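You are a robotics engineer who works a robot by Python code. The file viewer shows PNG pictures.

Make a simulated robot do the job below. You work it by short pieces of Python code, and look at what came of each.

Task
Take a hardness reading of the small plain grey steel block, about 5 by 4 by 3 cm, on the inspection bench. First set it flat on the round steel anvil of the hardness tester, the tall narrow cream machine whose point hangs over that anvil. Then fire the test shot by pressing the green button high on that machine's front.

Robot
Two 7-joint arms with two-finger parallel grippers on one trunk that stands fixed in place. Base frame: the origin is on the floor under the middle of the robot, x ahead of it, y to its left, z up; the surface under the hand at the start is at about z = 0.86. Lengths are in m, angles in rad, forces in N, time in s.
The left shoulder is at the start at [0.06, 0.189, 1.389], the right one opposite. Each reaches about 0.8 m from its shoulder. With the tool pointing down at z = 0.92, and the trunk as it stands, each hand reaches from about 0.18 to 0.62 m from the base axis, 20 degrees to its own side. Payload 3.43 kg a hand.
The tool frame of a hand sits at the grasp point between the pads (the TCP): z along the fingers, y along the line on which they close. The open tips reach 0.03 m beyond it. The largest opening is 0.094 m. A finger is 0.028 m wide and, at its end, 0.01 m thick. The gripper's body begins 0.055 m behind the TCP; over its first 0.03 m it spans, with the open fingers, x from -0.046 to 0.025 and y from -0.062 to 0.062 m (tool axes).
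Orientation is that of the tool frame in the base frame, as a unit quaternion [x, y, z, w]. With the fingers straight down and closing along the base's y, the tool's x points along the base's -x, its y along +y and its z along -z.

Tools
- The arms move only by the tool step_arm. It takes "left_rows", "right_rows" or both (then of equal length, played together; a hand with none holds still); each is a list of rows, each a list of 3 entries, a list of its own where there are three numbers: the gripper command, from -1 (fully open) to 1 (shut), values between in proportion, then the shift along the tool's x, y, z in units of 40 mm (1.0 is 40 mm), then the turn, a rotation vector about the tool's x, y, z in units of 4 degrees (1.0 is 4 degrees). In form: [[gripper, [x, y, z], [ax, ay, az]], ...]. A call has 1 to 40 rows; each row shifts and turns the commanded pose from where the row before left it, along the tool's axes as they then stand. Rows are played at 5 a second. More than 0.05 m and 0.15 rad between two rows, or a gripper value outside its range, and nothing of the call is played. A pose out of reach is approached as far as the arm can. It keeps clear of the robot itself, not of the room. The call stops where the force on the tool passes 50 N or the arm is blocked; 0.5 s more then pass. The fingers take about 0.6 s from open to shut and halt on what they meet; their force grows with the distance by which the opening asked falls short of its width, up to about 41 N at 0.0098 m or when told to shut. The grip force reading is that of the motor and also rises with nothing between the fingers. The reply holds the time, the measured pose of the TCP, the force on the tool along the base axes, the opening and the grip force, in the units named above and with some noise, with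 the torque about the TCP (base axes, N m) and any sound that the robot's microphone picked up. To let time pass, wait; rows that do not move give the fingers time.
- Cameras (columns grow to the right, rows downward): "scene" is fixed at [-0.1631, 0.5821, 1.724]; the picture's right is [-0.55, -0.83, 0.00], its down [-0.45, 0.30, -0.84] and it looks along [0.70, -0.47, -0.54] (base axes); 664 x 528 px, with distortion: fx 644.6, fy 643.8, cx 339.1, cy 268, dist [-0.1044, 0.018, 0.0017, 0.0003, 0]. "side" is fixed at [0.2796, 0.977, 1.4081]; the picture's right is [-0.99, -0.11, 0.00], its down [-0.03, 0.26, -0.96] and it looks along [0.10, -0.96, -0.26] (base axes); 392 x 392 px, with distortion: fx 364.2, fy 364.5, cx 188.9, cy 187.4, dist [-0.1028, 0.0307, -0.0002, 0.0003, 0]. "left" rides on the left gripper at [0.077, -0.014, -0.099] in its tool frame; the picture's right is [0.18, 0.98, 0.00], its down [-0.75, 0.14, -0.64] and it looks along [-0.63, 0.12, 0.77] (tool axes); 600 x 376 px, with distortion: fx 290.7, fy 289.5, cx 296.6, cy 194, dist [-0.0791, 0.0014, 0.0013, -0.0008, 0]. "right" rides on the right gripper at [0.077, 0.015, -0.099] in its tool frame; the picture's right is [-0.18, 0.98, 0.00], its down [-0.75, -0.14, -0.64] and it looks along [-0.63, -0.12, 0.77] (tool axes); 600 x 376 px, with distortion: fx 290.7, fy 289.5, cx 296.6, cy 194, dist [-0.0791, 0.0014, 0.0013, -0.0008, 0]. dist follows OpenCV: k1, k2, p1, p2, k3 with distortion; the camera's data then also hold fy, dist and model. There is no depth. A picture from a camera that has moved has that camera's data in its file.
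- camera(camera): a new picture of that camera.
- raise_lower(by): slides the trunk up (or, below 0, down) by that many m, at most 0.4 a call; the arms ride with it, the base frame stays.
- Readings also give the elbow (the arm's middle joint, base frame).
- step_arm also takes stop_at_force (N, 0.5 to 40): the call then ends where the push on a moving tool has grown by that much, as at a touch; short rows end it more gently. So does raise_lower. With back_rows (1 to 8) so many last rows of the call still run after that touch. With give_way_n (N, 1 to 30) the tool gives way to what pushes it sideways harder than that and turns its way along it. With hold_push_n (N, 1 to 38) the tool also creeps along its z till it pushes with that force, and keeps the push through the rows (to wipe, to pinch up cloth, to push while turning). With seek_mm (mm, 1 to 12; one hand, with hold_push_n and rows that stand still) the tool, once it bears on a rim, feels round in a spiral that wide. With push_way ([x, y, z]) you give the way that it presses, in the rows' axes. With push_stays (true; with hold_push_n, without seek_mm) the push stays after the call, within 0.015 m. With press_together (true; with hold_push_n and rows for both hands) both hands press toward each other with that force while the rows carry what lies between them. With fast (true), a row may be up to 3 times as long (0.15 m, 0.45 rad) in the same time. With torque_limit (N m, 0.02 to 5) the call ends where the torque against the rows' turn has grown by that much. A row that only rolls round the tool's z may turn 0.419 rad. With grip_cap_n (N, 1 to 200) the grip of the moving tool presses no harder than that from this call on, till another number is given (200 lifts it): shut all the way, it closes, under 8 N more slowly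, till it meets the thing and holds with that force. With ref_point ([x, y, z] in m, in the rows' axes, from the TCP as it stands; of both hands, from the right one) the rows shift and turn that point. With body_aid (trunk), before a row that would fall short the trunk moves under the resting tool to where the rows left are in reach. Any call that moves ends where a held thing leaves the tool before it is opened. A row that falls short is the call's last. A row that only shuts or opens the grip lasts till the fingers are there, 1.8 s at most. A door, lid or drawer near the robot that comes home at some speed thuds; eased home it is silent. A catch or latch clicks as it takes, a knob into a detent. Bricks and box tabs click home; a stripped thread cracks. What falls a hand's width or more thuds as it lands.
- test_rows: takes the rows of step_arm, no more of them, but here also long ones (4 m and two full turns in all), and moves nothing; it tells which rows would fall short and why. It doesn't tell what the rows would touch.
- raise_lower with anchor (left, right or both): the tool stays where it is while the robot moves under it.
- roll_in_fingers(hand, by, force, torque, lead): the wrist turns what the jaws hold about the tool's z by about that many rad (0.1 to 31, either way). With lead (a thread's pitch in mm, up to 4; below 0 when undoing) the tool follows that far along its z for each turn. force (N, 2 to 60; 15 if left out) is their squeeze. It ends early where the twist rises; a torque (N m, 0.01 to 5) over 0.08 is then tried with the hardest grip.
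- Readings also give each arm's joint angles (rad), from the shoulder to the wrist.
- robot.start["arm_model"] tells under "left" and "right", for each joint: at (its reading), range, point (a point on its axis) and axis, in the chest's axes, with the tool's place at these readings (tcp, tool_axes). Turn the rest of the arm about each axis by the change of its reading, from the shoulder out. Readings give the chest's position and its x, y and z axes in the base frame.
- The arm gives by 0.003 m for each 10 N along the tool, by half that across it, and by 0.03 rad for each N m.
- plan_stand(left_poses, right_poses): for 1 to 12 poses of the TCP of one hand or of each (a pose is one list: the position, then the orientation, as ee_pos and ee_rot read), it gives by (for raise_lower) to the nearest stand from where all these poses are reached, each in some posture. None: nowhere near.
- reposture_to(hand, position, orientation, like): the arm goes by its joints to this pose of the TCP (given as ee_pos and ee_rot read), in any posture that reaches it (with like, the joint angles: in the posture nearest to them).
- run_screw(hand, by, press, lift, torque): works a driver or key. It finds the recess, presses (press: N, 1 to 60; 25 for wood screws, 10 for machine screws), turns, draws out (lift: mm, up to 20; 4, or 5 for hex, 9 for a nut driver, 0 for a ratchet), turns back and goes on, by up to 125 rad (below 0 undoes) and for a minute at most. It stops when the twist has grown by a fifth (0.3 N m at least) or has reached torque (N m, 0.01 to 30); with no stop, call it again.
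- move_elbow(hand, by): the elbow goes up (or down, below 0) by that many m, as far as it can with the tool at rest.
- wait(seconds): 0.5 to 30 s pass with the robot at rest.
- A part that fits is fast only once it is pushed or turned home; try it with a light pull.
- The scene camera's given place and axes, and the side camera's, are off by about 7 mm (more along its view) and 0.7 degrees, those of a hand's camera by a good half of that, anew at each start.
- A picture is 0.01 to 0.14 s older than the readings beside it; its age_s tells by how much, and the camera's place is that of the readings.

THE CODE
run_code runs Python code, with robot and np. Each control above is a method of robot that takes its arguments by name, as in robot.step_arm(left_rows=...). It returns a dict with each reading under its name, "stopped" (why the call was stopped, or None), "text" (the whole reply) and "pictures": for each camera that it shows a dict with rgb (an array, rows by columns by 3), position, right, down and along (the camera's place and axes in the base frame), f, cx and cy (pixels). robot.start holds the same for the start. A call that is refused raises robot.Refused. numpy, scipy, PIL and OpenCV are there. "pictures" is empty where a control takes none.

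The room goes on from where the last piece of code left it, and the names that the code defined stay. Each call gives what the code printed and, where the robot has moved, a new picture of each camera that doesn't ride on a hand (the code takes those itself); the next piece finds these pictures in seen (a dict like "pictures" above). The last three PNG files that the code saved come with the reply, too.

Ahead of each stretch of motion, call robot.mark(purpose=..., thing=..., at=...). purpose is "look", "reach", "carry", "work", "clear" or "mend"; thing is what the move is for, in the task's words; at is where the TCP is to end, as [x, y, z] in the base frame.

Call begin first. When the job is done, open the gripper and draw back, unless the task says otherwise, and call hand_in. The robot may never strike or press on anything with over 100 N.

Request:
begin()

```text
The code runs in /workdir/runs/start0.
time_s: 0.0
left_ee_pos: [0.3287, 0.3001, 1.3687]
left_ee_rot: [0.0, 1.0, 0.0, 0.001]
left_contact_force: [-0.2, -0.1, 1.0]
left_ft_torque: [0.01, 0.0, 0.0]
left_finger_gap: 0.094
left_gripper_force: 0.1
left_joint angles: [0.393, 0.094, -0.087, 2.194, 0.0, 0.941, -0.393]
left_elbow: [0.107, 0.2088, 1.7054]
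right_ee_pos: [0.3462, -0.0531, 1.3693]
right_ee_rot: [0.0, 1.0, 0.0, 0.001]
right_contact_force: [0.2, 0.7, 0.5]
right_ft_torque: [0.01, 0.0, 0.02]
right_finger_gap: 0.094
right_gripper_force: 0.0
right_joint angles: [-0.443, 0.176, -0.103, 2.107, 0.0, 0.96, 0.445]
right_elbow: [0.1265, -0.1568, 1.702]
trunk travel left (down, up): [-0.961, 0.029]
chest position: [0.0008, 0.0002, 1.3891]
chest axes: [[1.0, 0.0, -0.0008], [0.0, 1.0, -0.0006], [0.0008, 0.0006, 1.0]]
at 0 s; pictures: scene, side
```

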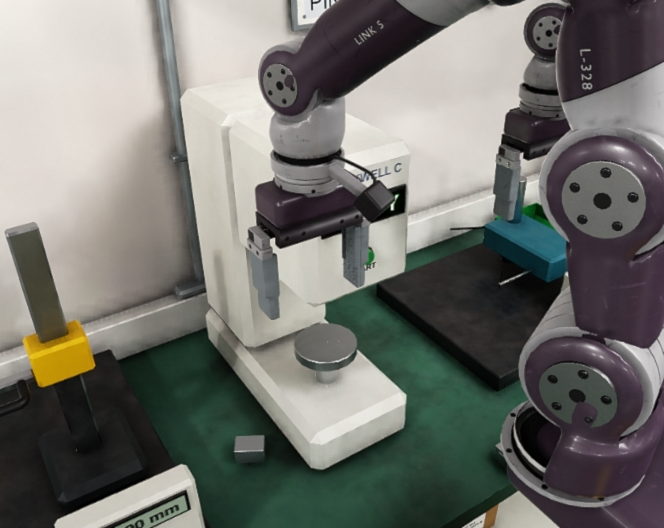

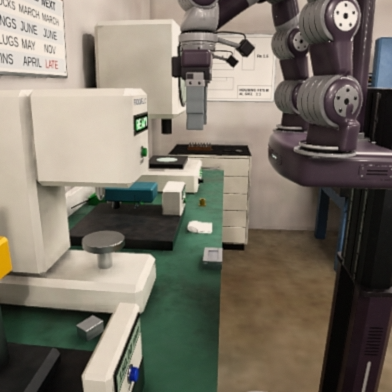

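```python
from PIL import Image
import cv2
print(robot.start.keys())
print(robot.start['arm_model'])
P={}
for c in ['scene','side','left','right']:
    r=robot.camera(camera=c)
    P[c]=r['pictures'][c]
    print(c,{k:v for k,v in P[c].items() if k!='rgb'})
def save(p,name,s=2,box=None):
    im=Image.fromarray(p['rgb'].astype(np.uint8))
    if box: im=im.crop(box)
    im.resize((int(im.width*s),int(im.height*s)),Image.BICUBIC).save(name)
save(P['left'],'l.png');save(P['right'],'r.png');save(P['side'],'s.png',3)
save(P['scene'],'sc.png',2)
```

```text
dict_keys(['stopped', 'text', 'time_s', 'left_ee_pos', 'left_ee_rot', 'left_contact_force', 'left_ft_torque', 'left_finger_gap', 'left_gripper_force', 'left_joint angles', 'left_elbow', 'right_ee_pos', 'right_ee_rot', 'right_contact_force', 'right_ft_torque', 'right_finger_gap', 'right_gripper_force', 'right_joint angles', 'right_elbow', 'trunk travel left (down, up)', 'chest position', 'chest axes', 'pictures', 'arm_model'])
{'left': {'at': [0.39322, 0.09355, -0.08727, 2.19353, 0.0, 0.94161, -0.39305], 'range': [[-2.25147, 2.25147], [-0.31416, 2.70526], [-0.45379, 1.65806], [0.03491, 2.56563], [-2.86234, 2.86234], [-2.00713, 0.95993], [-3.00197, 3.00197]], 'point': [[0.059, 0.1881, -0.0994], [0.0589, 0.188, 0.0006], [0.0725, 0.1936, 0.1586], [0.1053, 0.2072, 0.3172], [0.1888, 0.2418, 0.2944], [0.3263, 0.2989, 0.1864], [0.3264, 0.2989, 0.1164]], 'axis': [[-0.0008, -0.0006, 1.0], [-0.3831, 0.9237, 0.0002], [-0.3831, 0.9237, 0.0002], [-0.3831, 0.9237, 0.0002], [-0.7474, -0.3101, 0.5875], [-0.3831, 0.9237, 0.0002], [-0.0011, -0.0007, 1.0]], 'slides': [False, False, False, False, False, False, False], 'tcp': [0.3265, 0.299, -0.0186], 'tool_axes': [[-1.0, -0.0001, -0.0011], [-0.0001, 1.0, 0.0007], [0.0011, 0.0007, -1.0]]}, 'right':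 {'at': [-0.44401, 0.17628, -0.10228, 2.10714, -0.00052, 0.95993, 0.44419], 'range': [[-2.25147, 2.25147], [-0.31416, 2.70526], [-0.45379, 1.65806], [0.03491, 2.56563], [-2.86234, 2.86234], [-2.00713, 0.95993], [-3.00197, 3.00197]], 'point': [[0.059, -0.1896, -0.0997], [0.0589, -0.1896, 0.0003], [0.0839, -0.1778, 0.1567], [0.1256, -0.1579, 0.3125], [0.2076, -0.1189, 0.2914], [0.3438, -0.0541, 0.1861], [0.3439, -0.0541, 0.1161]], 'axis': [[0.0008, 0.0006, -1.0], [-0.4295, 0.9031, 0.0002], [-0.4295, 0.9031, 0.0002], [-0.4295, 0.9031, 0.0002], [0.7404, 0.3522, -0.5725], [-0.4297, 0.903, -0.0002], [0.0012, 0.0004, -1.0]], 'slides': [False, False, False, False, False, False, False], 'tcp': [0.3441, -0.0541, -0.0189], 'tool_axes': [[-1.0, 0.0, -0.0012], [0.0, 1.0, 0.0004], [0.0012, 0.0004, -1.0]]}}
scene {'position': array([-0.1631,  0.5821,  1.724 ]), 'right': array([-0.5525, -0.8335,  0.    ]), 'down': array([-0.4481,  0.297 , -0.8432]), 'along': array([ 0.7028, -0.4659, -0.5376]), 'f': 644.6, 'cx': 339.1, 'cy': 268.0, 'fy': 643.8, 'dist': array([-0.1044,  0.018 ,  0.0017,  0.0003,  0.    ]), 'model': 'radial', 'age_s': 0.086}
side {'position': array([0.2796, 0.977 , 1.4081]), 'right': array([-0.9941, -0.1085,  0.    ]), 'down': array([-0.0285,  0.2617, -0.9647]), 'along': array([ 0.1046, -0.959 , -0.2632]), 'f': 364.2, 'cx': 188.9, 'cy': 187.4, 'fy': 364.5, 'dist': array([-0.1028,  0.0307, -0.0002,  0.0003,  0.    ]), 'model': 'radial', 'age_s': 0.074}
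left {'position': array([0.2506, 0.2854, 1.4709]), 'right': array([-0.1823,  0.9832, -0.001 ]), 'down': array([0.7534, 0.1404, 0.6424]), 'along': array([ 0.6318,  0.1163, -0.7664]), 'f': 290.7, 'cx': 296.6, 'cy': 194.0, 'fy': 289.5, 'dist': array([-0.0791,  0.0014,  0.0013, -0.0008,  0.    ]), 'model': 'radial', 'age_s': 0.04}
right {'position': array([ 0.2699, -0.0378,  1.4685]), 'right': array([ 0.1838,  0.983 , -0.0026]), 'down': array([ 0.7544, -0.1393,  0.6414]), 'along': array([ 0.6301, -0.1199, -0.7672]), 'f': 290.7, 'cx': 296.6, 'cy': 194.0, 'fy': 289.5, 'dist': array([-0.0791,  0.0014,  0.0013, -0.0008,  0.    ]), 'model': 'radial', 'age_s': 0.014}
at 0 s; pictures: r.png, s.png, sc.png
```

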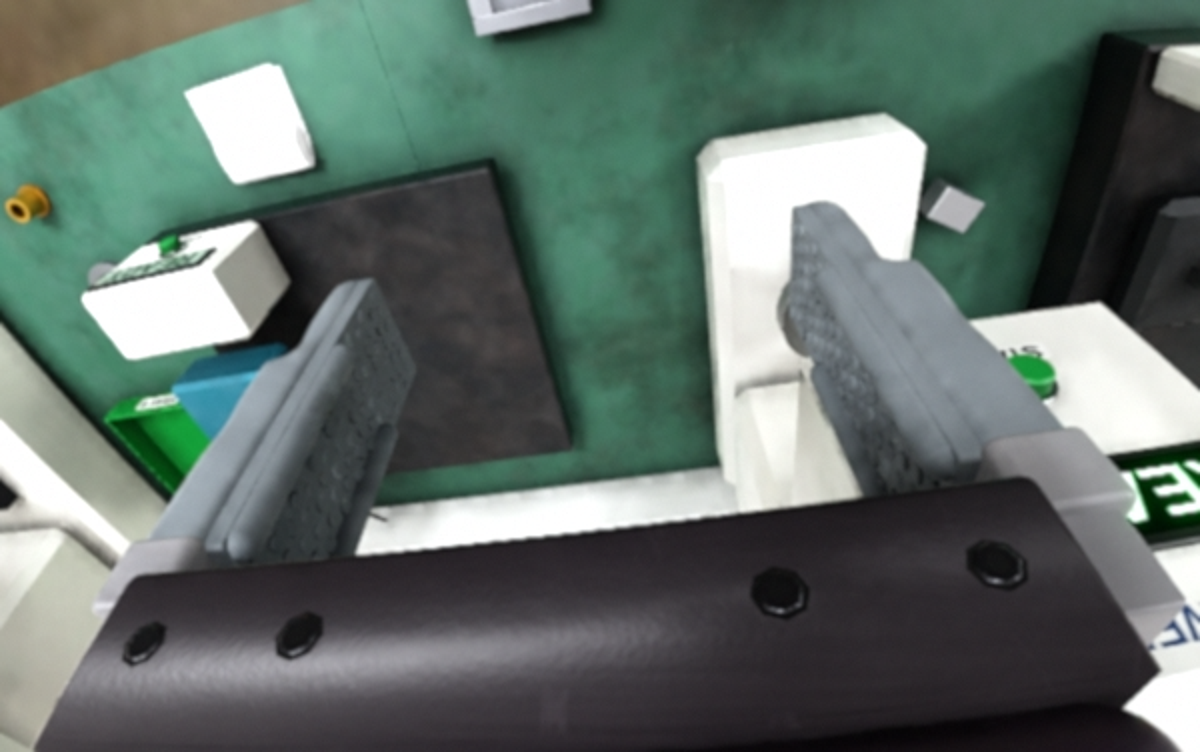

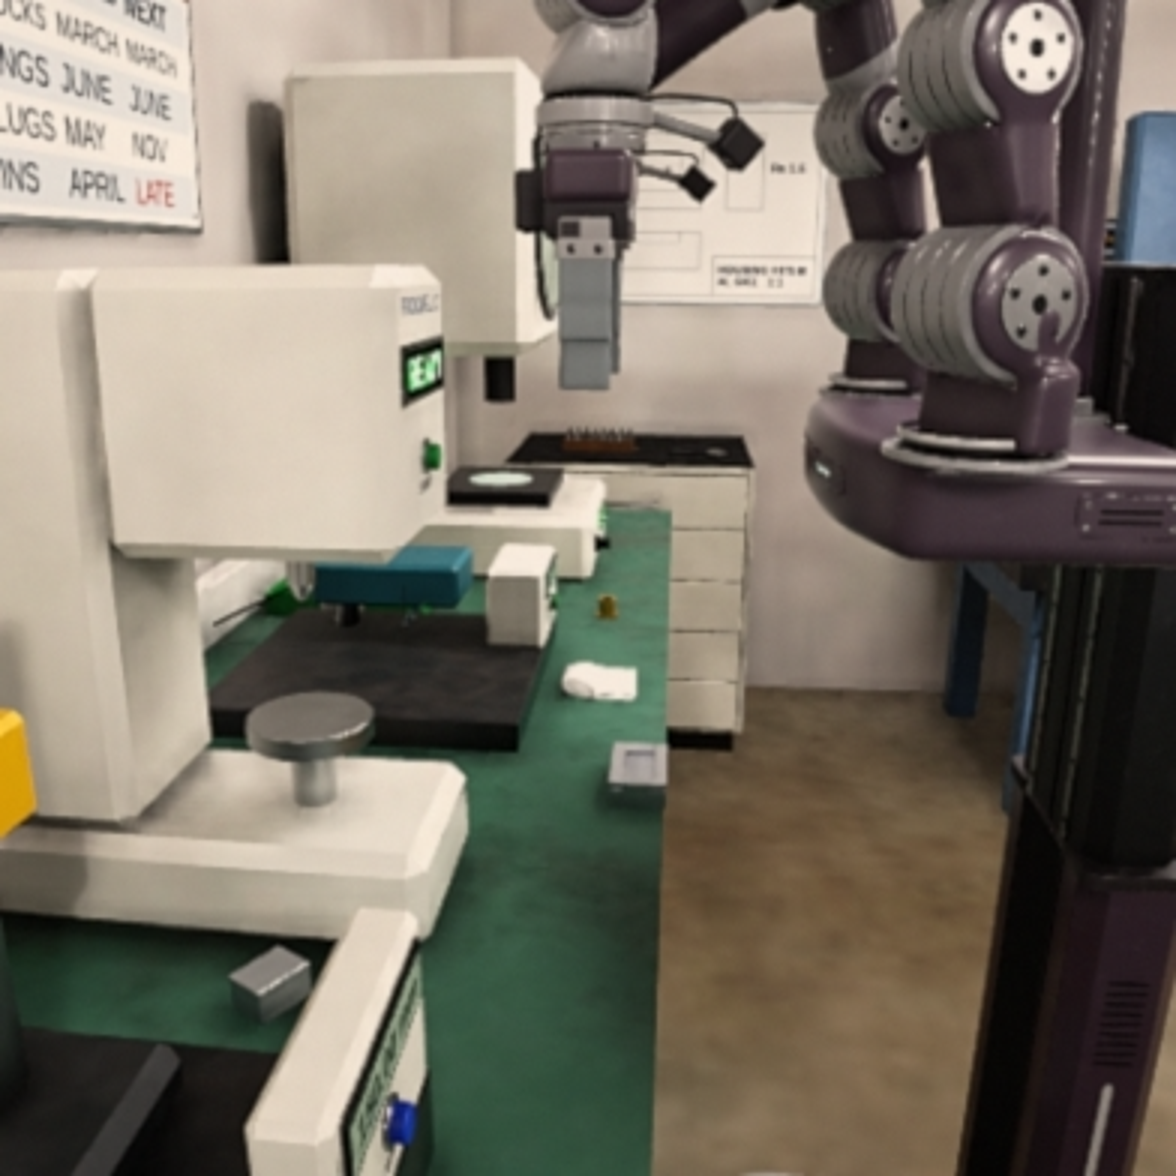

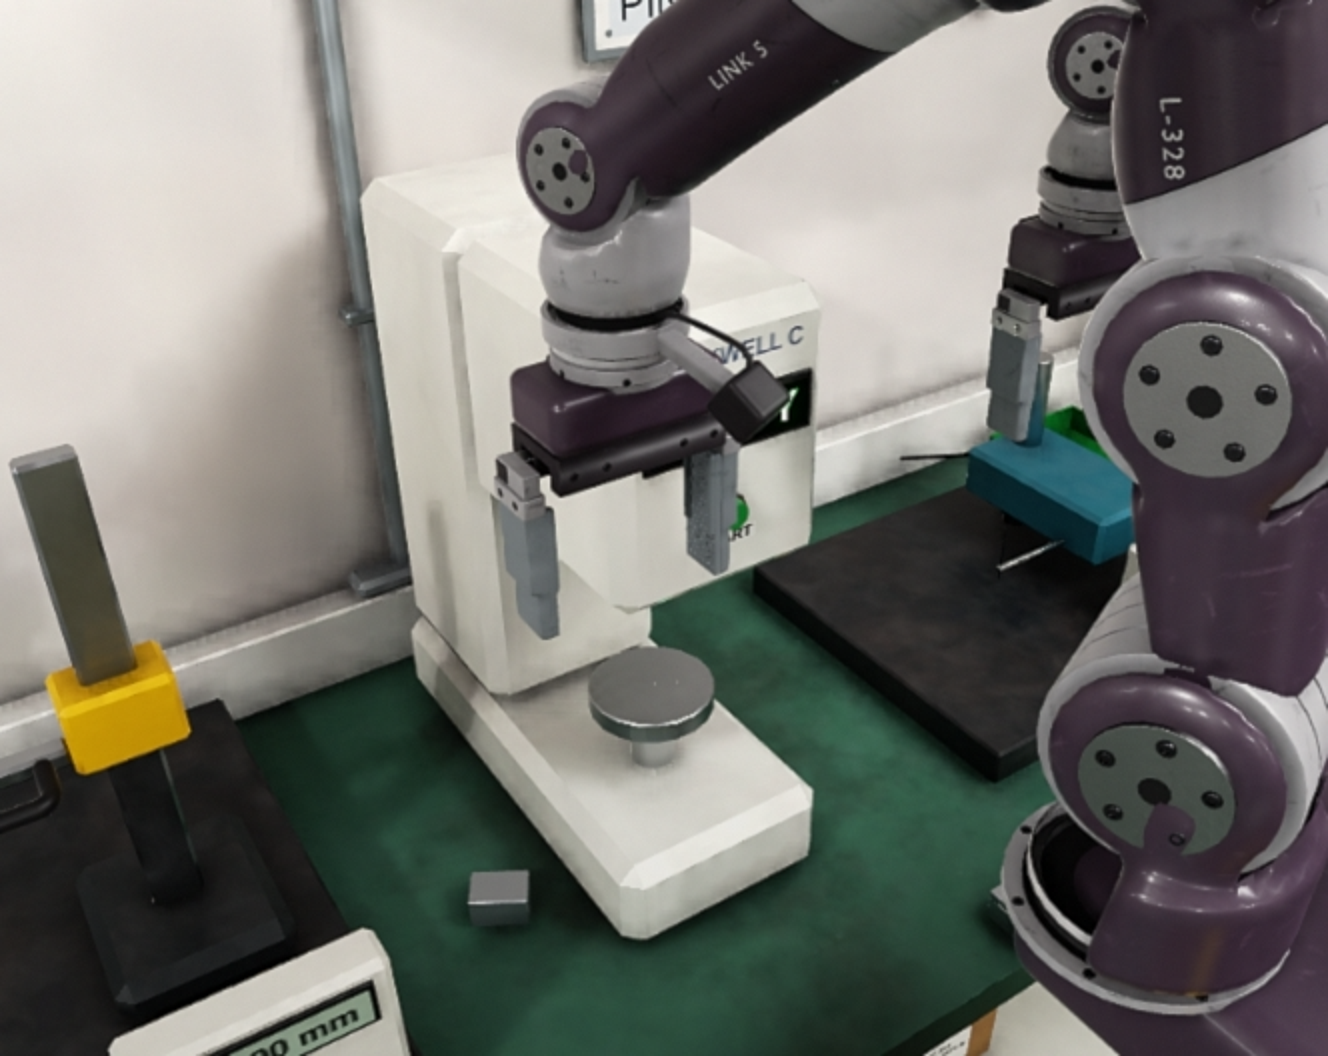

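View /workdir/runs/start0/l.png

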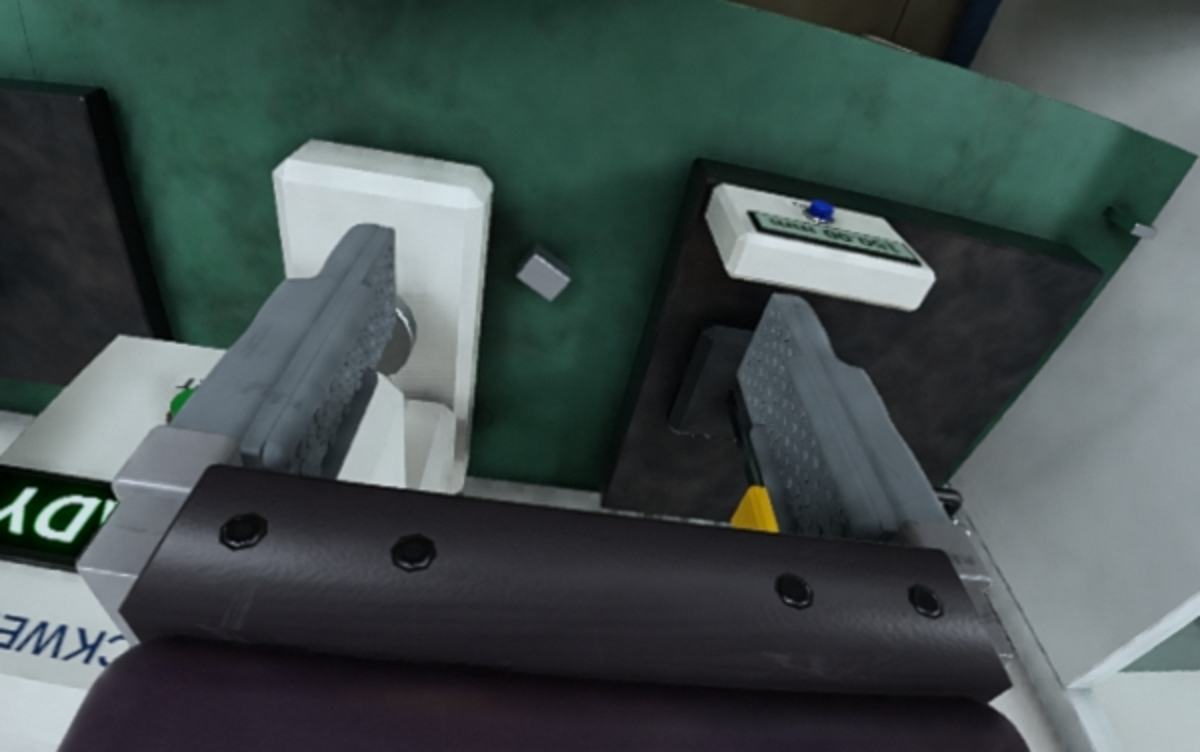

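```python
def K(p): return np.array([[p['f'],0,p['cx']],[0,p['fy'],p['cy']],[0,0,1.]])
def Rc(p): return np.stack([p['right'],p['down'],p['along']],1)
def ray(p,u,v):
    n=cv2.undistortPointsIter(np.array([[[u,v]]],float),K(p),np.array(p['dist'],float),None,None,(3,100,1e-9))[0,0]
    d=Rc(p)@np.array([n[0],n[1],1]); return np.array(p['position'],float),d/np.linalg.norm(d)
def onz(p,u,v,z):
    o,d=ray(p,u,v); return o+d*(z-o[2])/d[2]
def proj(p,X):
    X=np.atleast_2d(X); Xc=(X-p['position'])@Rc(p)
    return cv2.projectPoints(Xc.astype(float),np.zeros(3),np.zeros(3),K(p),np.array(p['dist'],float))[0][:,0]
def tri(obs):
    A=np.zeros((3,3));b=np.zeros(3)
    for p,u,v in obs:
        o,d=ray(p,u,v);M=np.eye(3)-np.outer(d,d);A+=M;b+=M@o
    X=np.linalg.solve(A,b)
    return X,[np.round(proj(p,X)[0]-[u,v],1) for p,u,v in obs]
from PIL import ImageDraw
def crop(p,box,s):
    im=Image.fromarray(p['rgb'].astype(np.uint8)).crop(box)
    im=im.resize((im.width*s,im.height*s),Image.BICUBIC)
    d=ImageDraw.Draw(im)
    step=10
    for u in range((box[0]//step+1)*step,box[2],step):
        x=(u-box[0]+.5)*s; d.line([(x,0),(x,6)],fill=(255,0,0)); d.text((x-8,7),str(u),fill=(255,0,0))
    for v in range((box[1]//step+1)*step,box[3],step):
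        y=(v-box[1]+.5)*s; d.line([(0,y),(6,y)],fill=(255,0,0)); d.text((8,y-5),str(v),fill=(255,0,0))
    return im
def sheet(ims,name,cols=2):
    w=max(i.width for i in ims);h=max(i.height for i in ims)
    S=Image.new('RGB',(w*cols,h*((len(ims)+cols-1)//cols)))
    for k,i in enumerate(ims): S.paste(i,((k%cols)*w,(k//cols)*h))
    S.save(name)
def avgcam(c,n=5):
    ps=[robot.camera(camera=c)['pictures'][c] for _ in range(n)]
    p=dict(ps[0]); p['rgb']=np.mean([q['rgb'] for q in ps],0)
    for k in ['position','right','down','along']: p[k]=np.mean([q[k] for q in ps],0)
    return p
P={c:avgcam(c) for c in ['scene','side','left','right']}
sheet([crop(P['scene'],(225,425,275,475),12),crop(P['side'],(65,302,115,352),12),crop(P['left'],(247,112,297,162),12),crop(P['right'],(450,78,500,128),12)],'a.png')
sheet([crop(P['scene'],(280,300,380,400),7),crop(P['side'],(60,175,160,275),7)],'b.png')
sheet([crop(P['scene'],(340,230,400,290),10),crop(P['side'],(115,120,175,180),10),crop(P['left'],(60,170,120,230),10),crop(P['right'],(485,155,545,215),10)],'c.png')
```

```text
at 0 s; pictures: a.png, b.png, c.png
```

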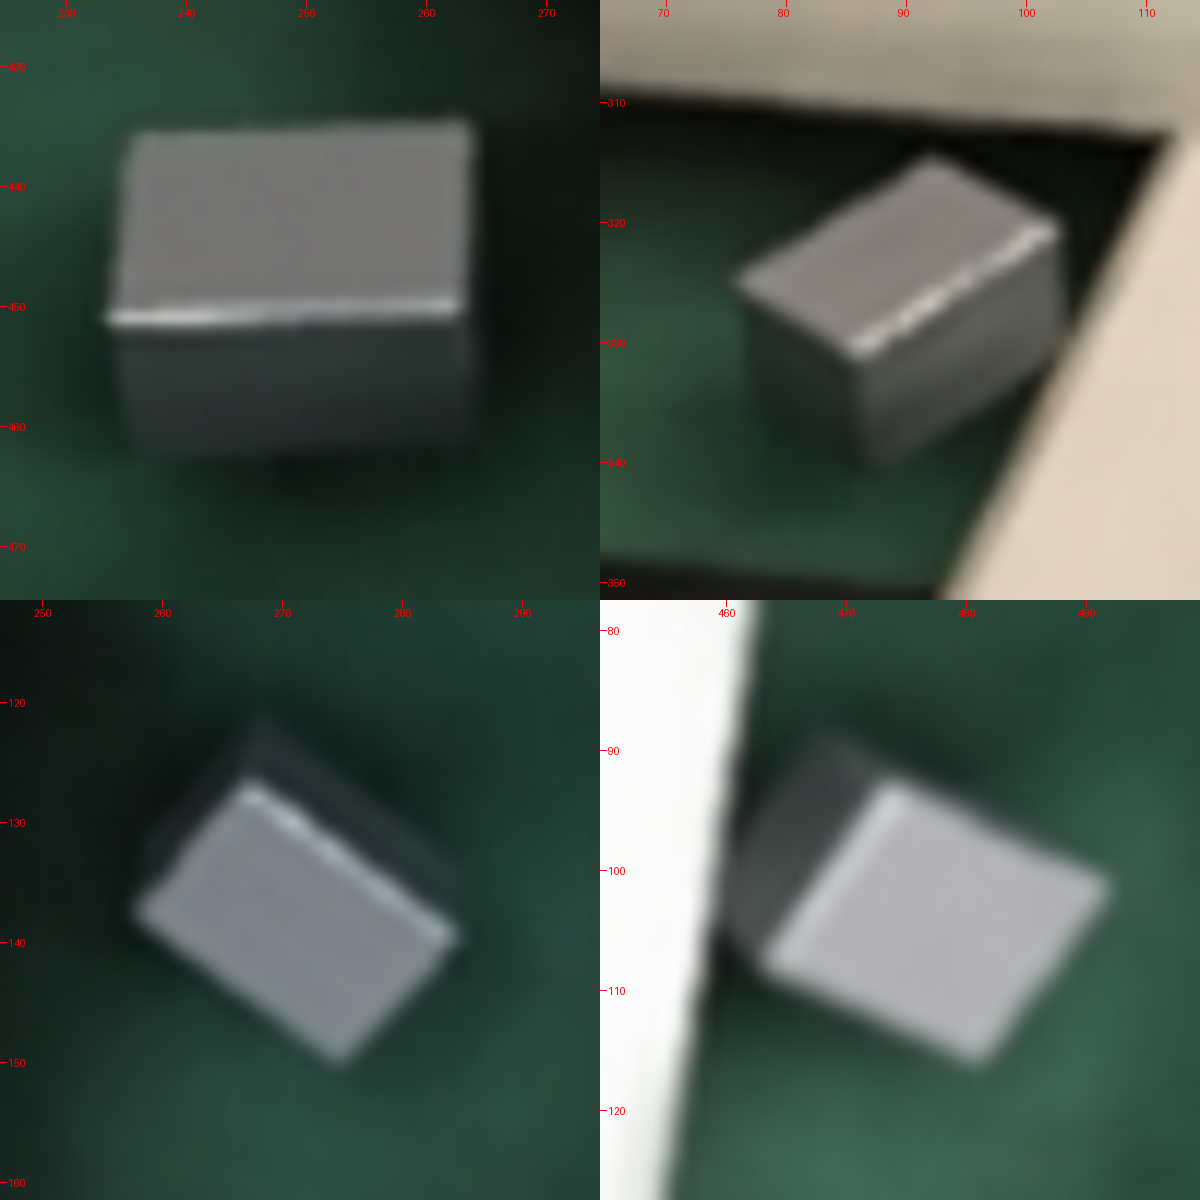

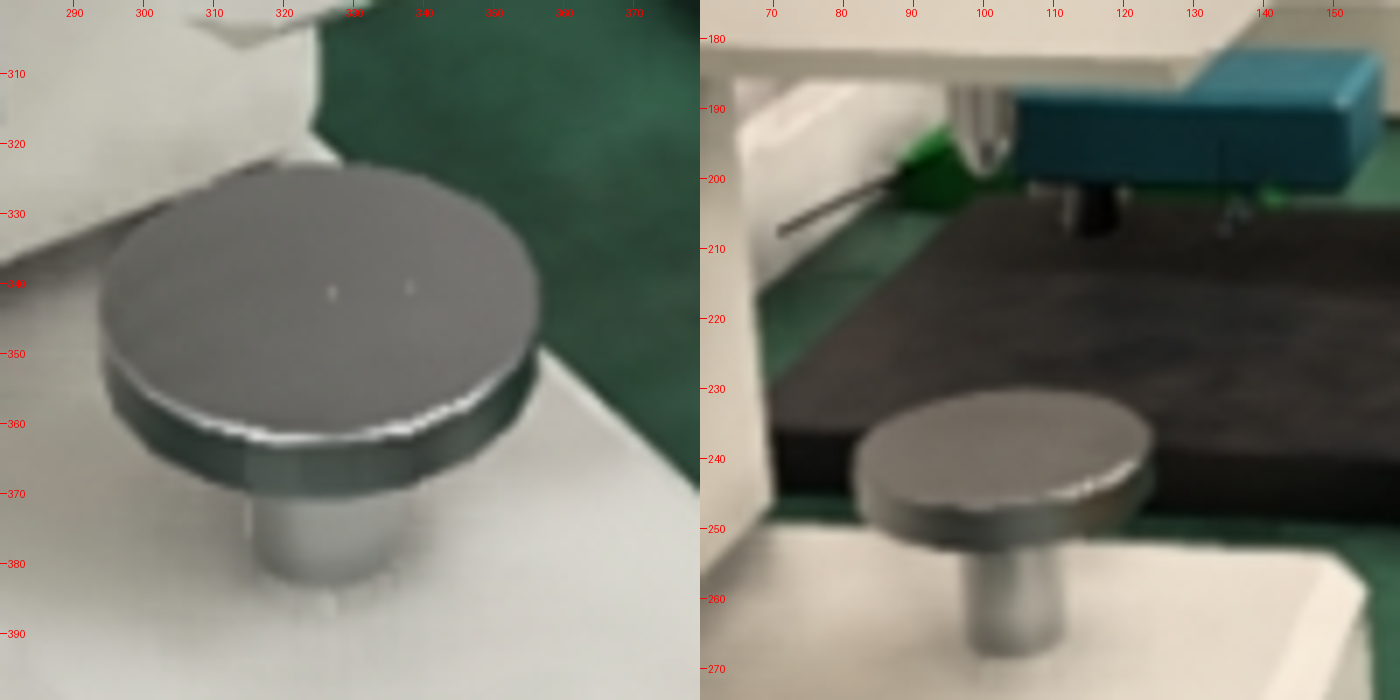

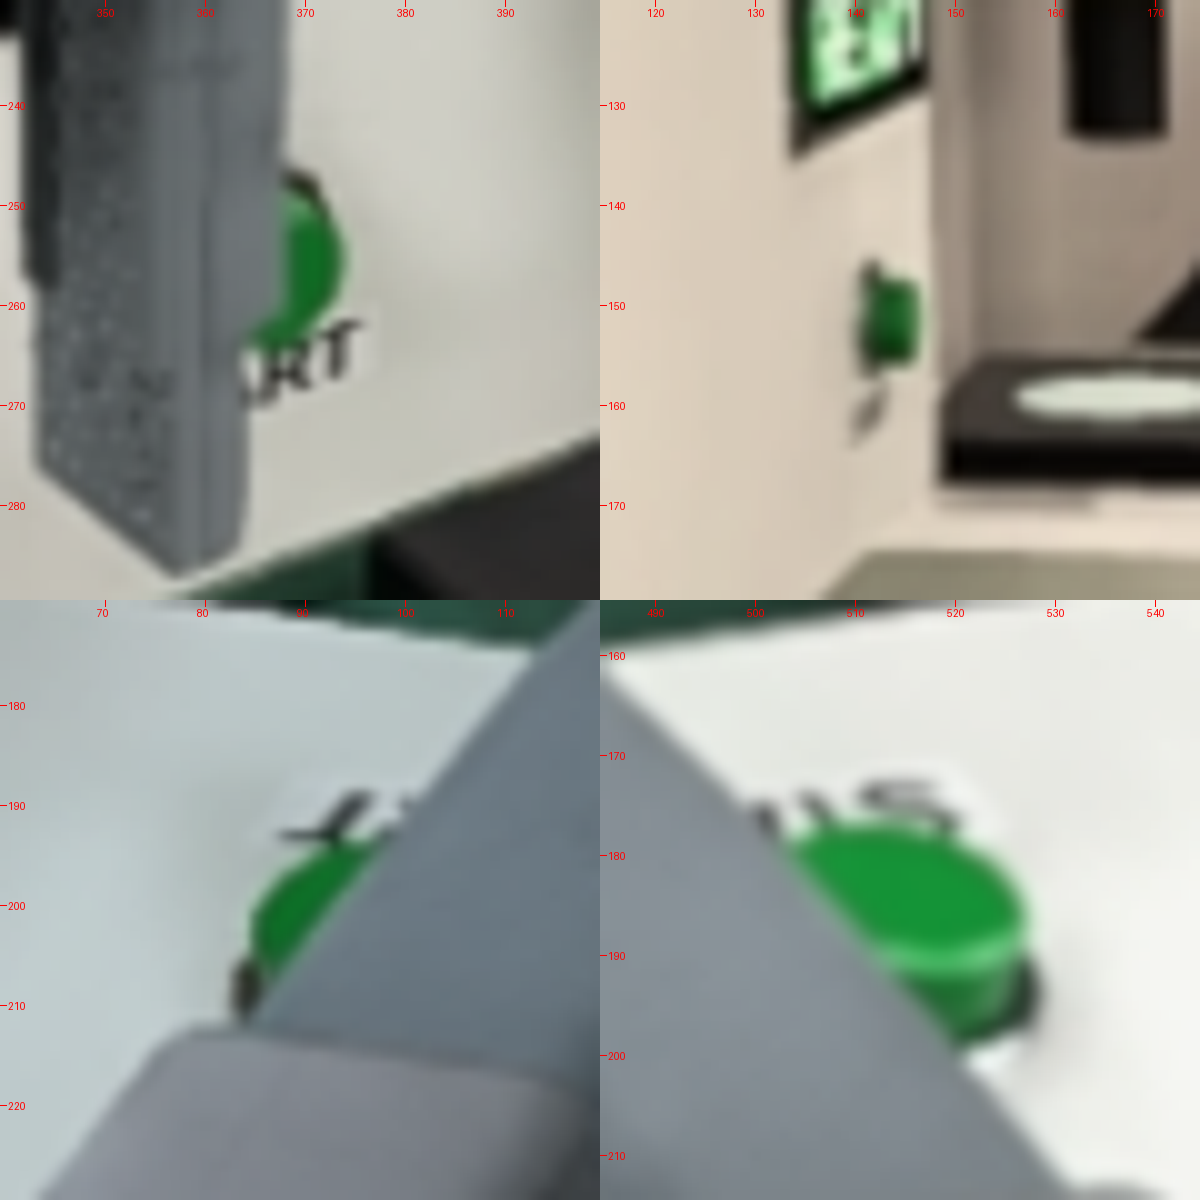

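```python
obs={
'A':dict(scene=(233.3,451),side=(86,331),left=(285,139.3),right=(492.3,101.2)),
'B':dict(scene=(263.2,450),side=(102.8,320.5),left=(267.2,126.7),right=(473.5,92)),
'C':dict(scene=(263.9,434.3),side=(92.3,314),left=(257.3,137.3),right=(462.5,108)),
'D':dict(scene=(235.5,435.4),side=(75.5,325),left=(274.8,150.5),right=(481,116.8)),
'anvil':dict(scene=(325.2,342),side=(102.8,238.3)),
'btn':dict(scene=(367.3,257.3),side=(145,151.8),right=(515,183.6)),
}
for k,o in obs.items():
    X,e=tri([(P[c],*uv) for c,uv in o.items()]); print(k,X.round(4),e)
sheet([crop(P['scene'],(195,290,425,480),6)],'a.png',1)
sheet([crop(P['side'],(0,75,180,325),6)],'b.png',1)
sheet([crop(P['left'],(30,50,270,250),4),crop(P['right'],(340,40,600,260),4)],'c.png',2)
```

```text
A [0.5711 0.3229 0.8863] [array([-5.5, -6.8]), array([5. , 1.4]), array([ 2.3, -2. ]), array([-3.9,  1.8])]
B [0.5465 0.2788 0.8849] [array([-5.7, -6.7]), array([5. , 1.5]), array([ 2.2, -2.6]), array([-3.7,  2.6])]
C [0.5782 0.2602 0.8856] [array([-5.4, -7.2]), array([5.2, 2. ]), array([ 2.1, -1.8]), array([-3.4,  1.9])]
D [0.6041 0.3042 0.8856] [array([-6.1, -7.3]), array([4.8, 1.3]), array([ 2.3, -2.3]), array([-4. ,  1.1])]
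anvil [0.5976 0.1116 1.0131] [array([-2.1, -6.7]), array([3.1, 3.5])]
btn [0.4662 0.131  1.2579] [array([-8. , -5.7]), array([4.8, 1.4]), array([-6.9, -0.3])]
at 0 s; pictures: a.png, b.png
```

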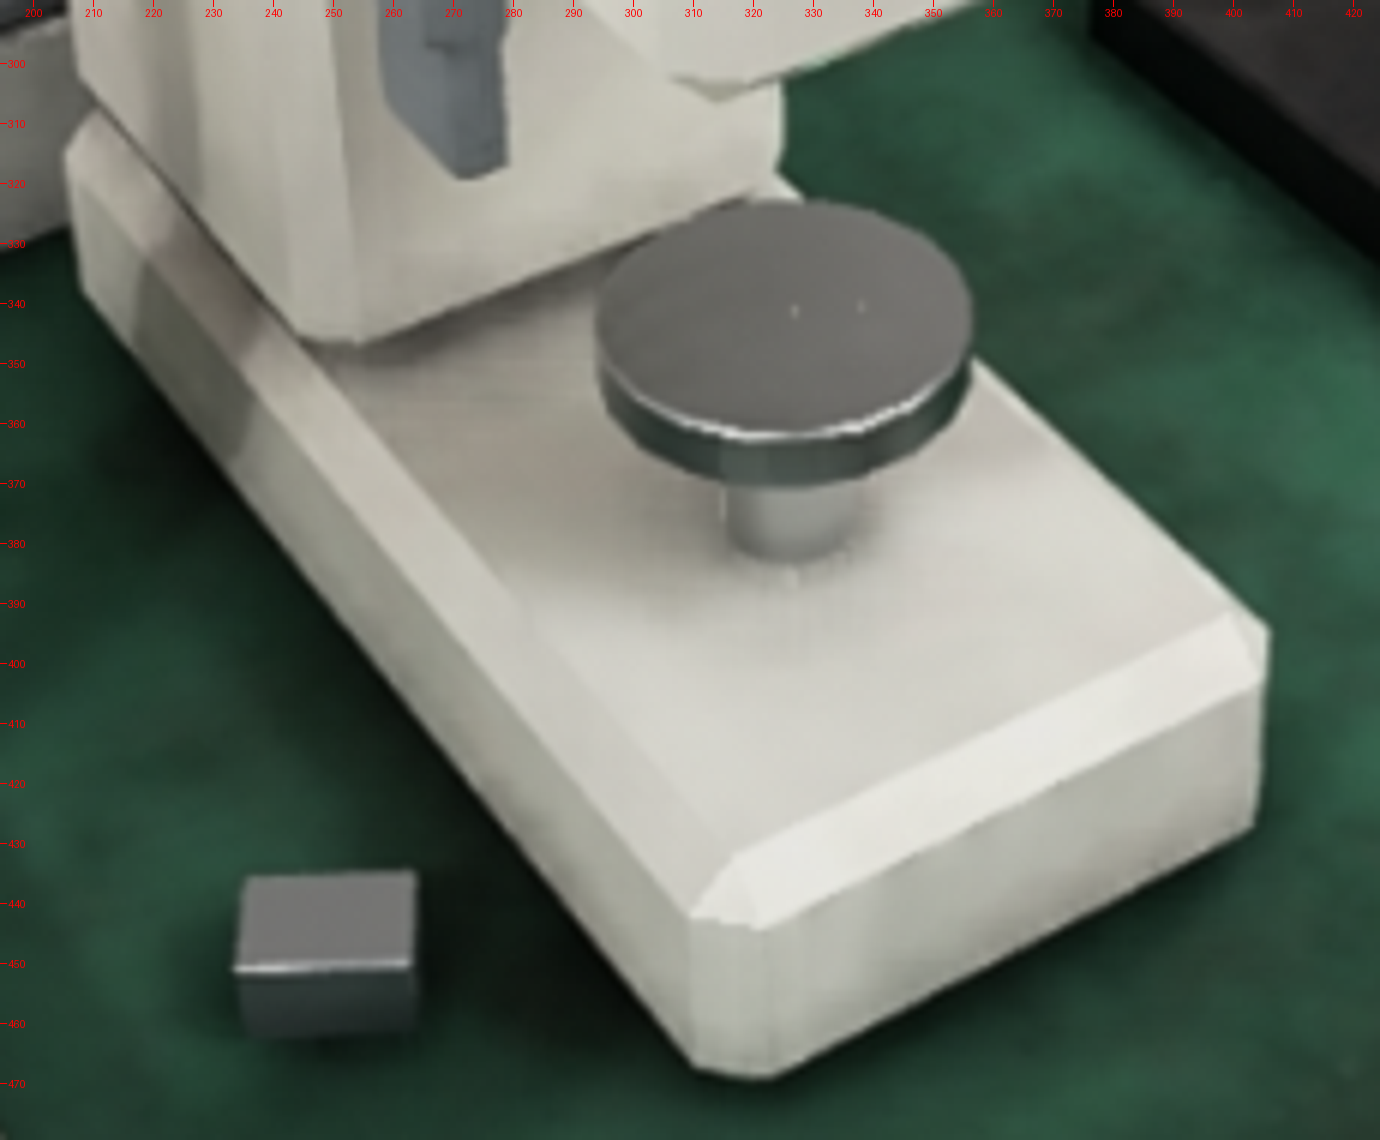

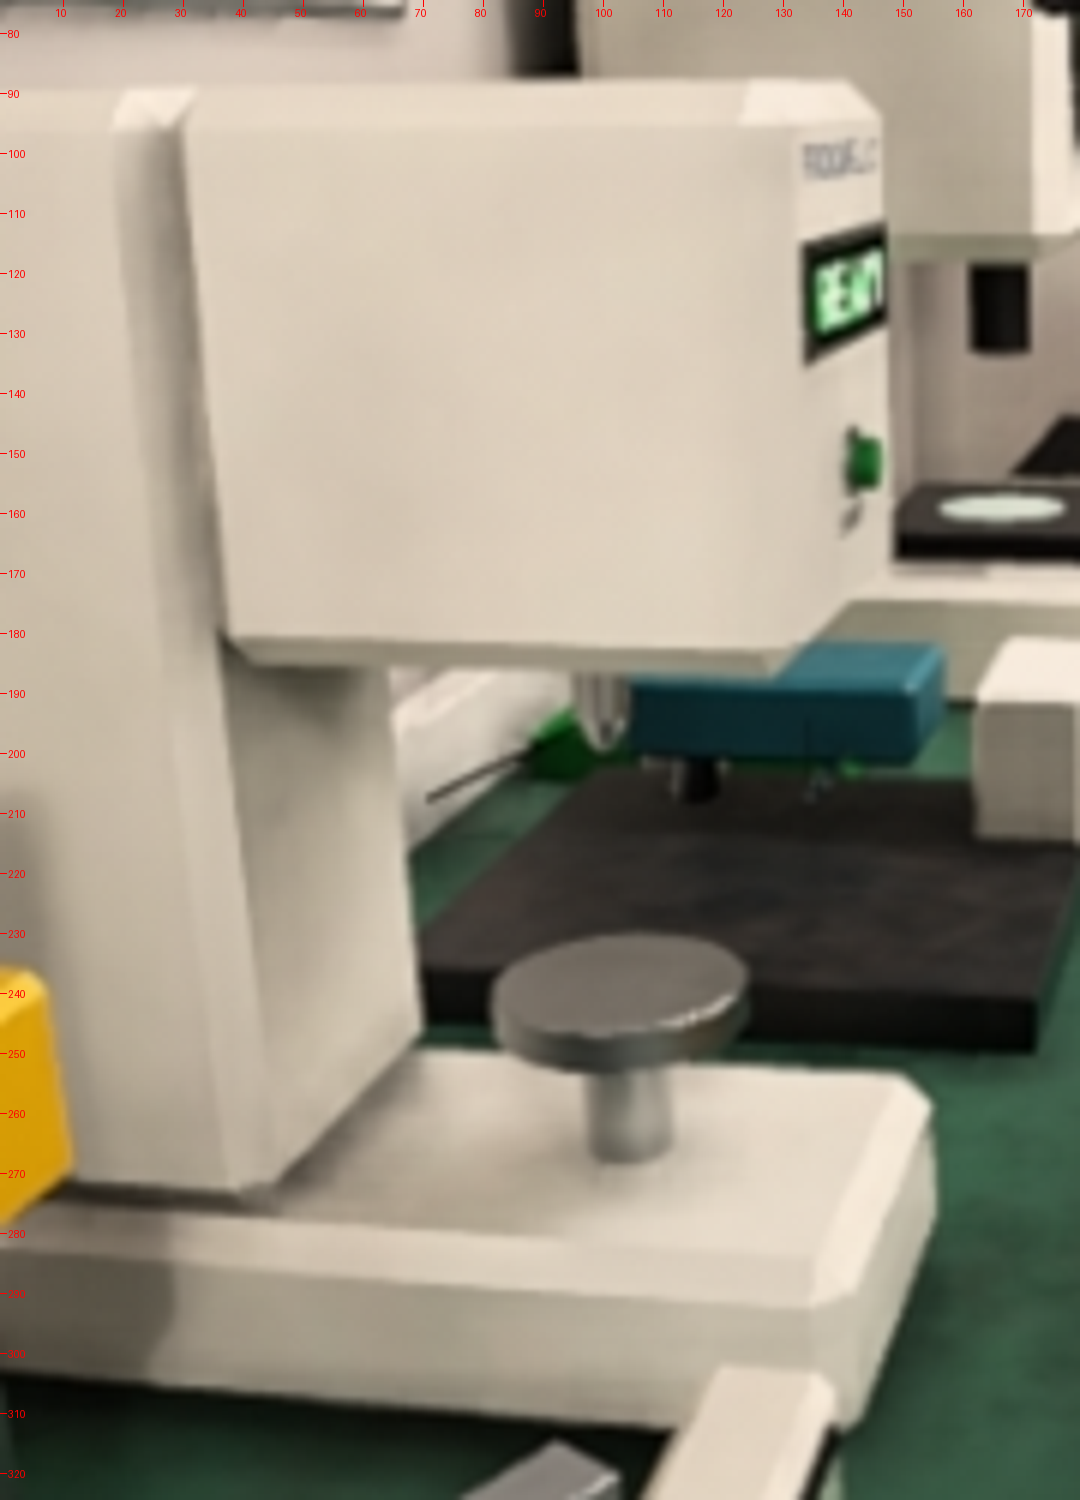

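```python
crop(P['left'],(30,30,270,250),5).save('a.png')
crop(P['right'],(340,40,600,260),5).save('b.png')
sheet([crop(P['scene'],(240,220,380,330),5),crop(P['scene'],(480,140,550,230),6),crop(P['side'],(170,60,230,140),7),crop(P['scene'],(150,450,210,510),8)],'c.png')
from scipy.spatial.transform import Rotation as Rot
S=robot.start
for h in ['left','right']:
    p=np.array(S[h+'_ee_pos']);R=Rot.from_quat(S[h+'_ee_rot']).as_matrix()
    for sy in (1,-1):
        pts=[p+R@np.array([x,sy*y,0.03]) for x,y in [(0.014,0.047),(0.014,0.057),(-0.014,0.057),(-0.014,0.047)]]
        print(h,sy,np.round(pts,3).tolist())
        for c in ['scene','side',h]: print('   ',c,proj(P[c],np.array(pts)).round(1).tolist())
```

```text
left 1 [[0.315, 0.347, 1.339], [0.315, 0.357, 1.339], [0.343, 0.357, 1.339], [0.343, 0.347, 1.339]]
    scene [[271.9, 308.4], [263.1, 311.6], [250.5, 298.2], [259.1, 295.2]]
    side [[208.3, 130.0], [207.9, 130.6], [191.5, 130.4], [192.1, 129.7]]
    left [[391.1, 140.5], [408.8, 143.7], [389.0, 184.8], [372.8, 182.3]]
left -1 [[0.315, 0.253, 1.339], [0.315, 0.243, 1.339], [0.343, 0.243, 1.339], [0.343, 0.253, 1.339]]
    scene [[348.5, 280.1], [356.1, 277.3], [341.8, 265.8], [334.4, 268.4]]
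    side [[211.0, 124.8], [211.2, 124.3], [197.3, 124.1], [196.9, 124.6]]
    left [[206.7, 109.1], [185.9, 105.9], [188.4, 154.5], [207.0, 157.2]]
right 1 [[0.332, -0.006, 1.339], [0.332, 0.004, 1.339], [0.36, 0.004, 1.339], [0.36, -0.006, 1.339]]
    scene [[506.2, 212.4], [500.7, 214.4], [485.4, 206.0], [490.8, 204.2]]
    side [[209.3, 115.1], [209.1, 115.4], [198.5, 115.3], [198.8, 115.0]]
    right [[387.8, 108.9], [409.1, 105.7], [406.5, 155.3], [387.5, 158.1]]
right -1 [[0.332, -0.1, 1.339], [0.332, -0.11, 1.339], [0.36, -0.11, 1.339], [0.36, -0.1, 1.339]]
    scene [[554.1, 195.2], [558.8, 193.5], [543.3, 186.1], [538.6, 187.7]]
    side [[211.0, 112.9], [211.2, 112.7], [201.7, 112.6], [201.5, 112.8]]
    right [[199.2, 140.8], [181.2, 144.1], [201.8, 186.0], [218.3, 183.5]]
at 0 s; pictures: a.png, b.png, c.png
```

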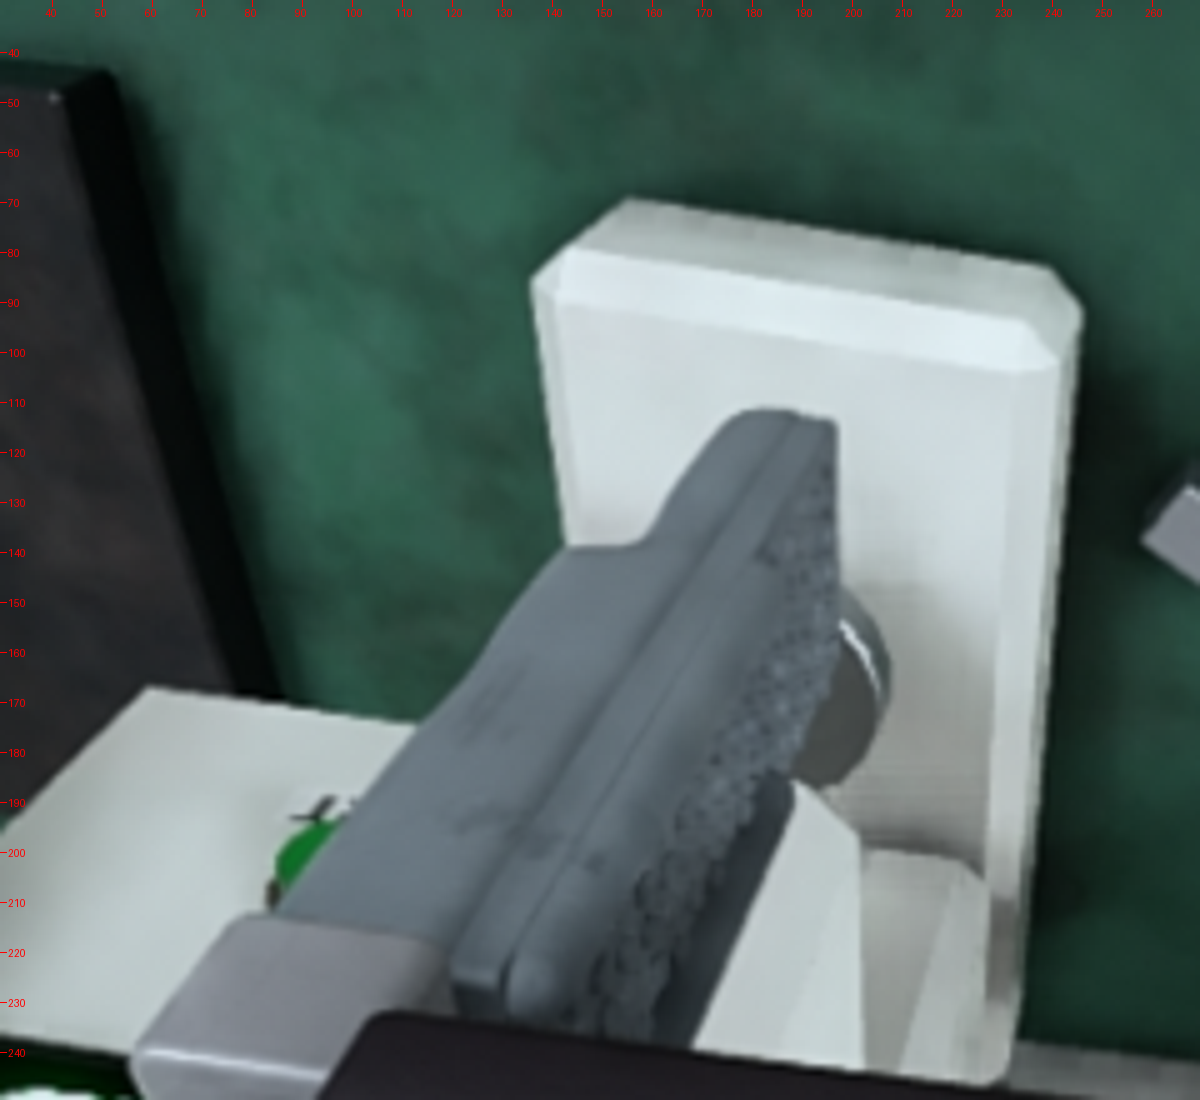

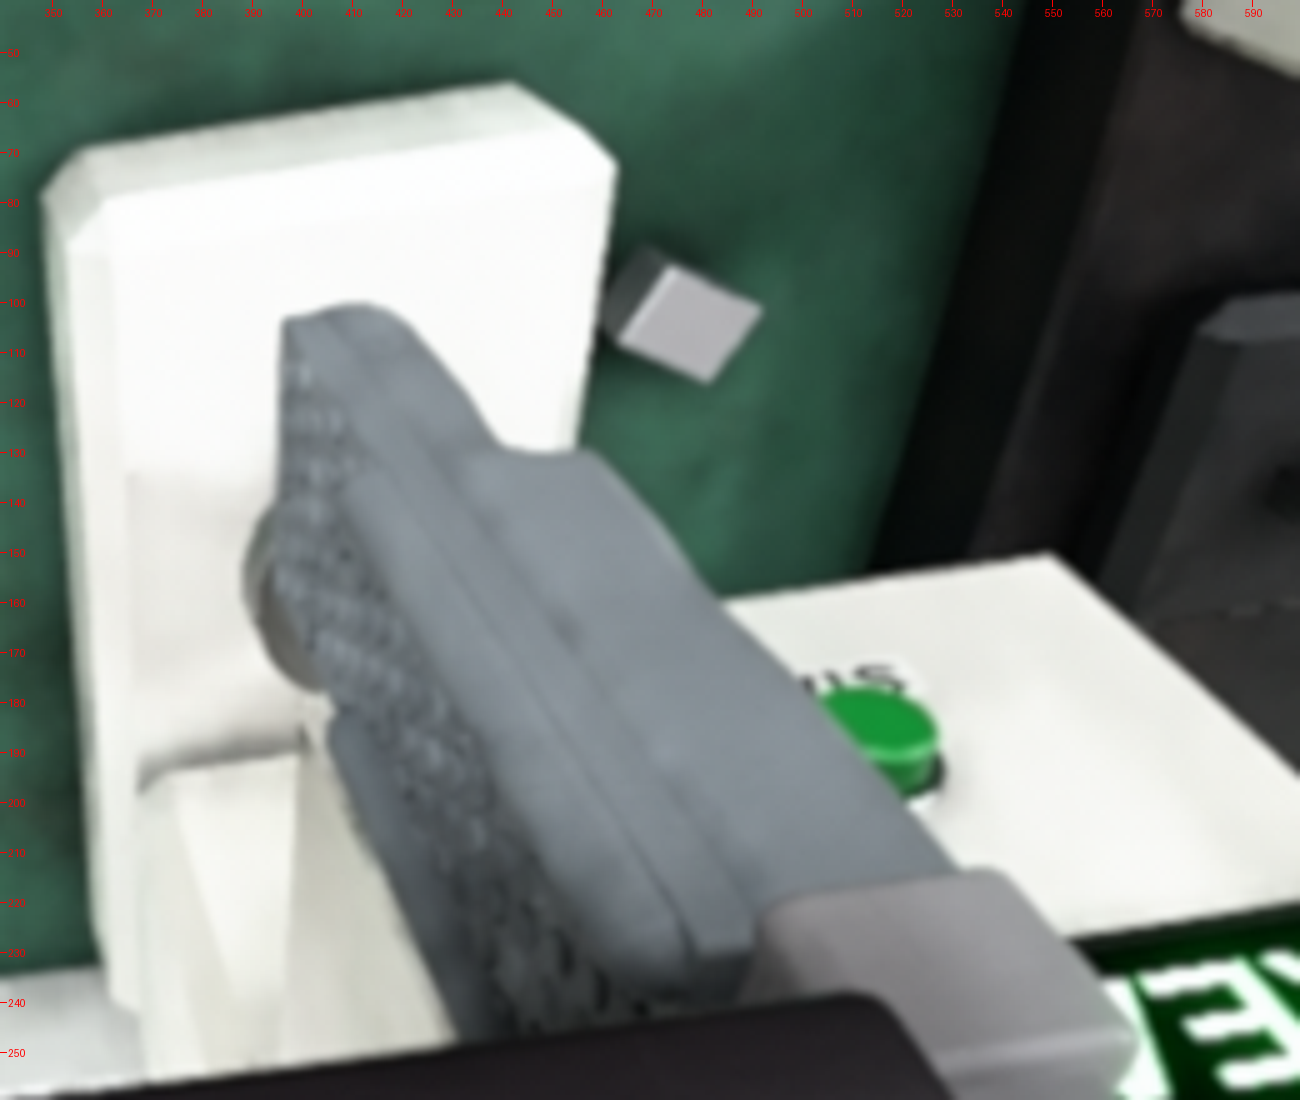

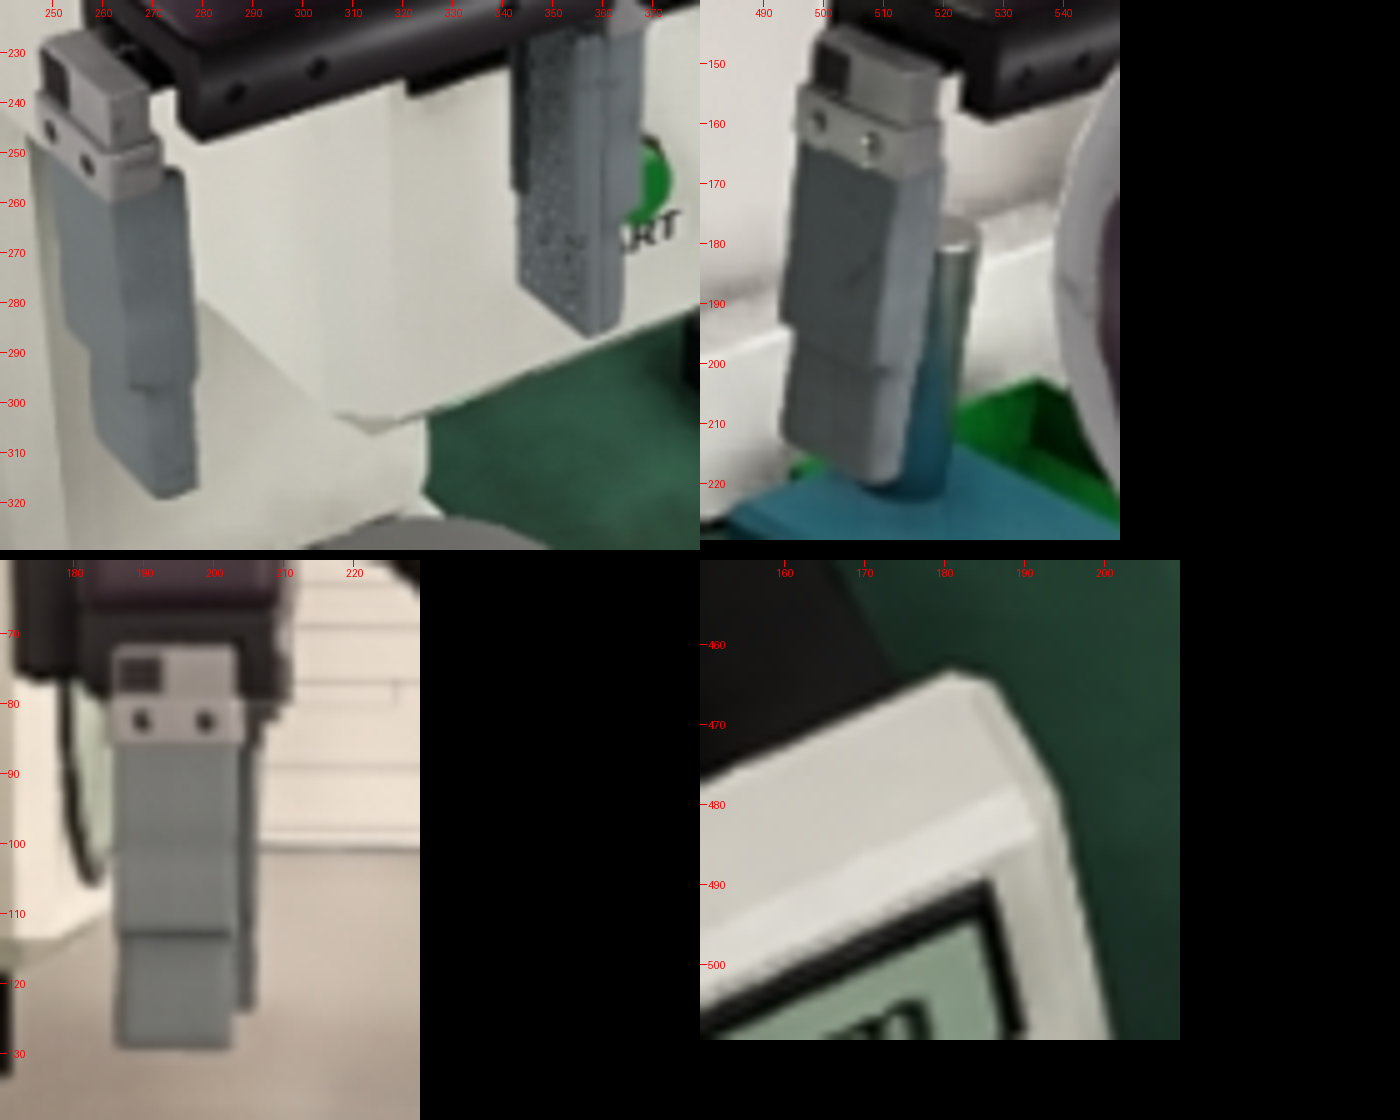

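```python
sheet([crop(P['left'],(350,130,430,210),8),crop(P['right'],(150,125,230,205),8)],'a.png')
crop(P['side'],(165,0,275,135),9).save('b.png')
crop(P['left'],(330,60,490,230),6).save('c.png')
```

```text
at 0 s; pictures: a.png, b.png, c.png
```

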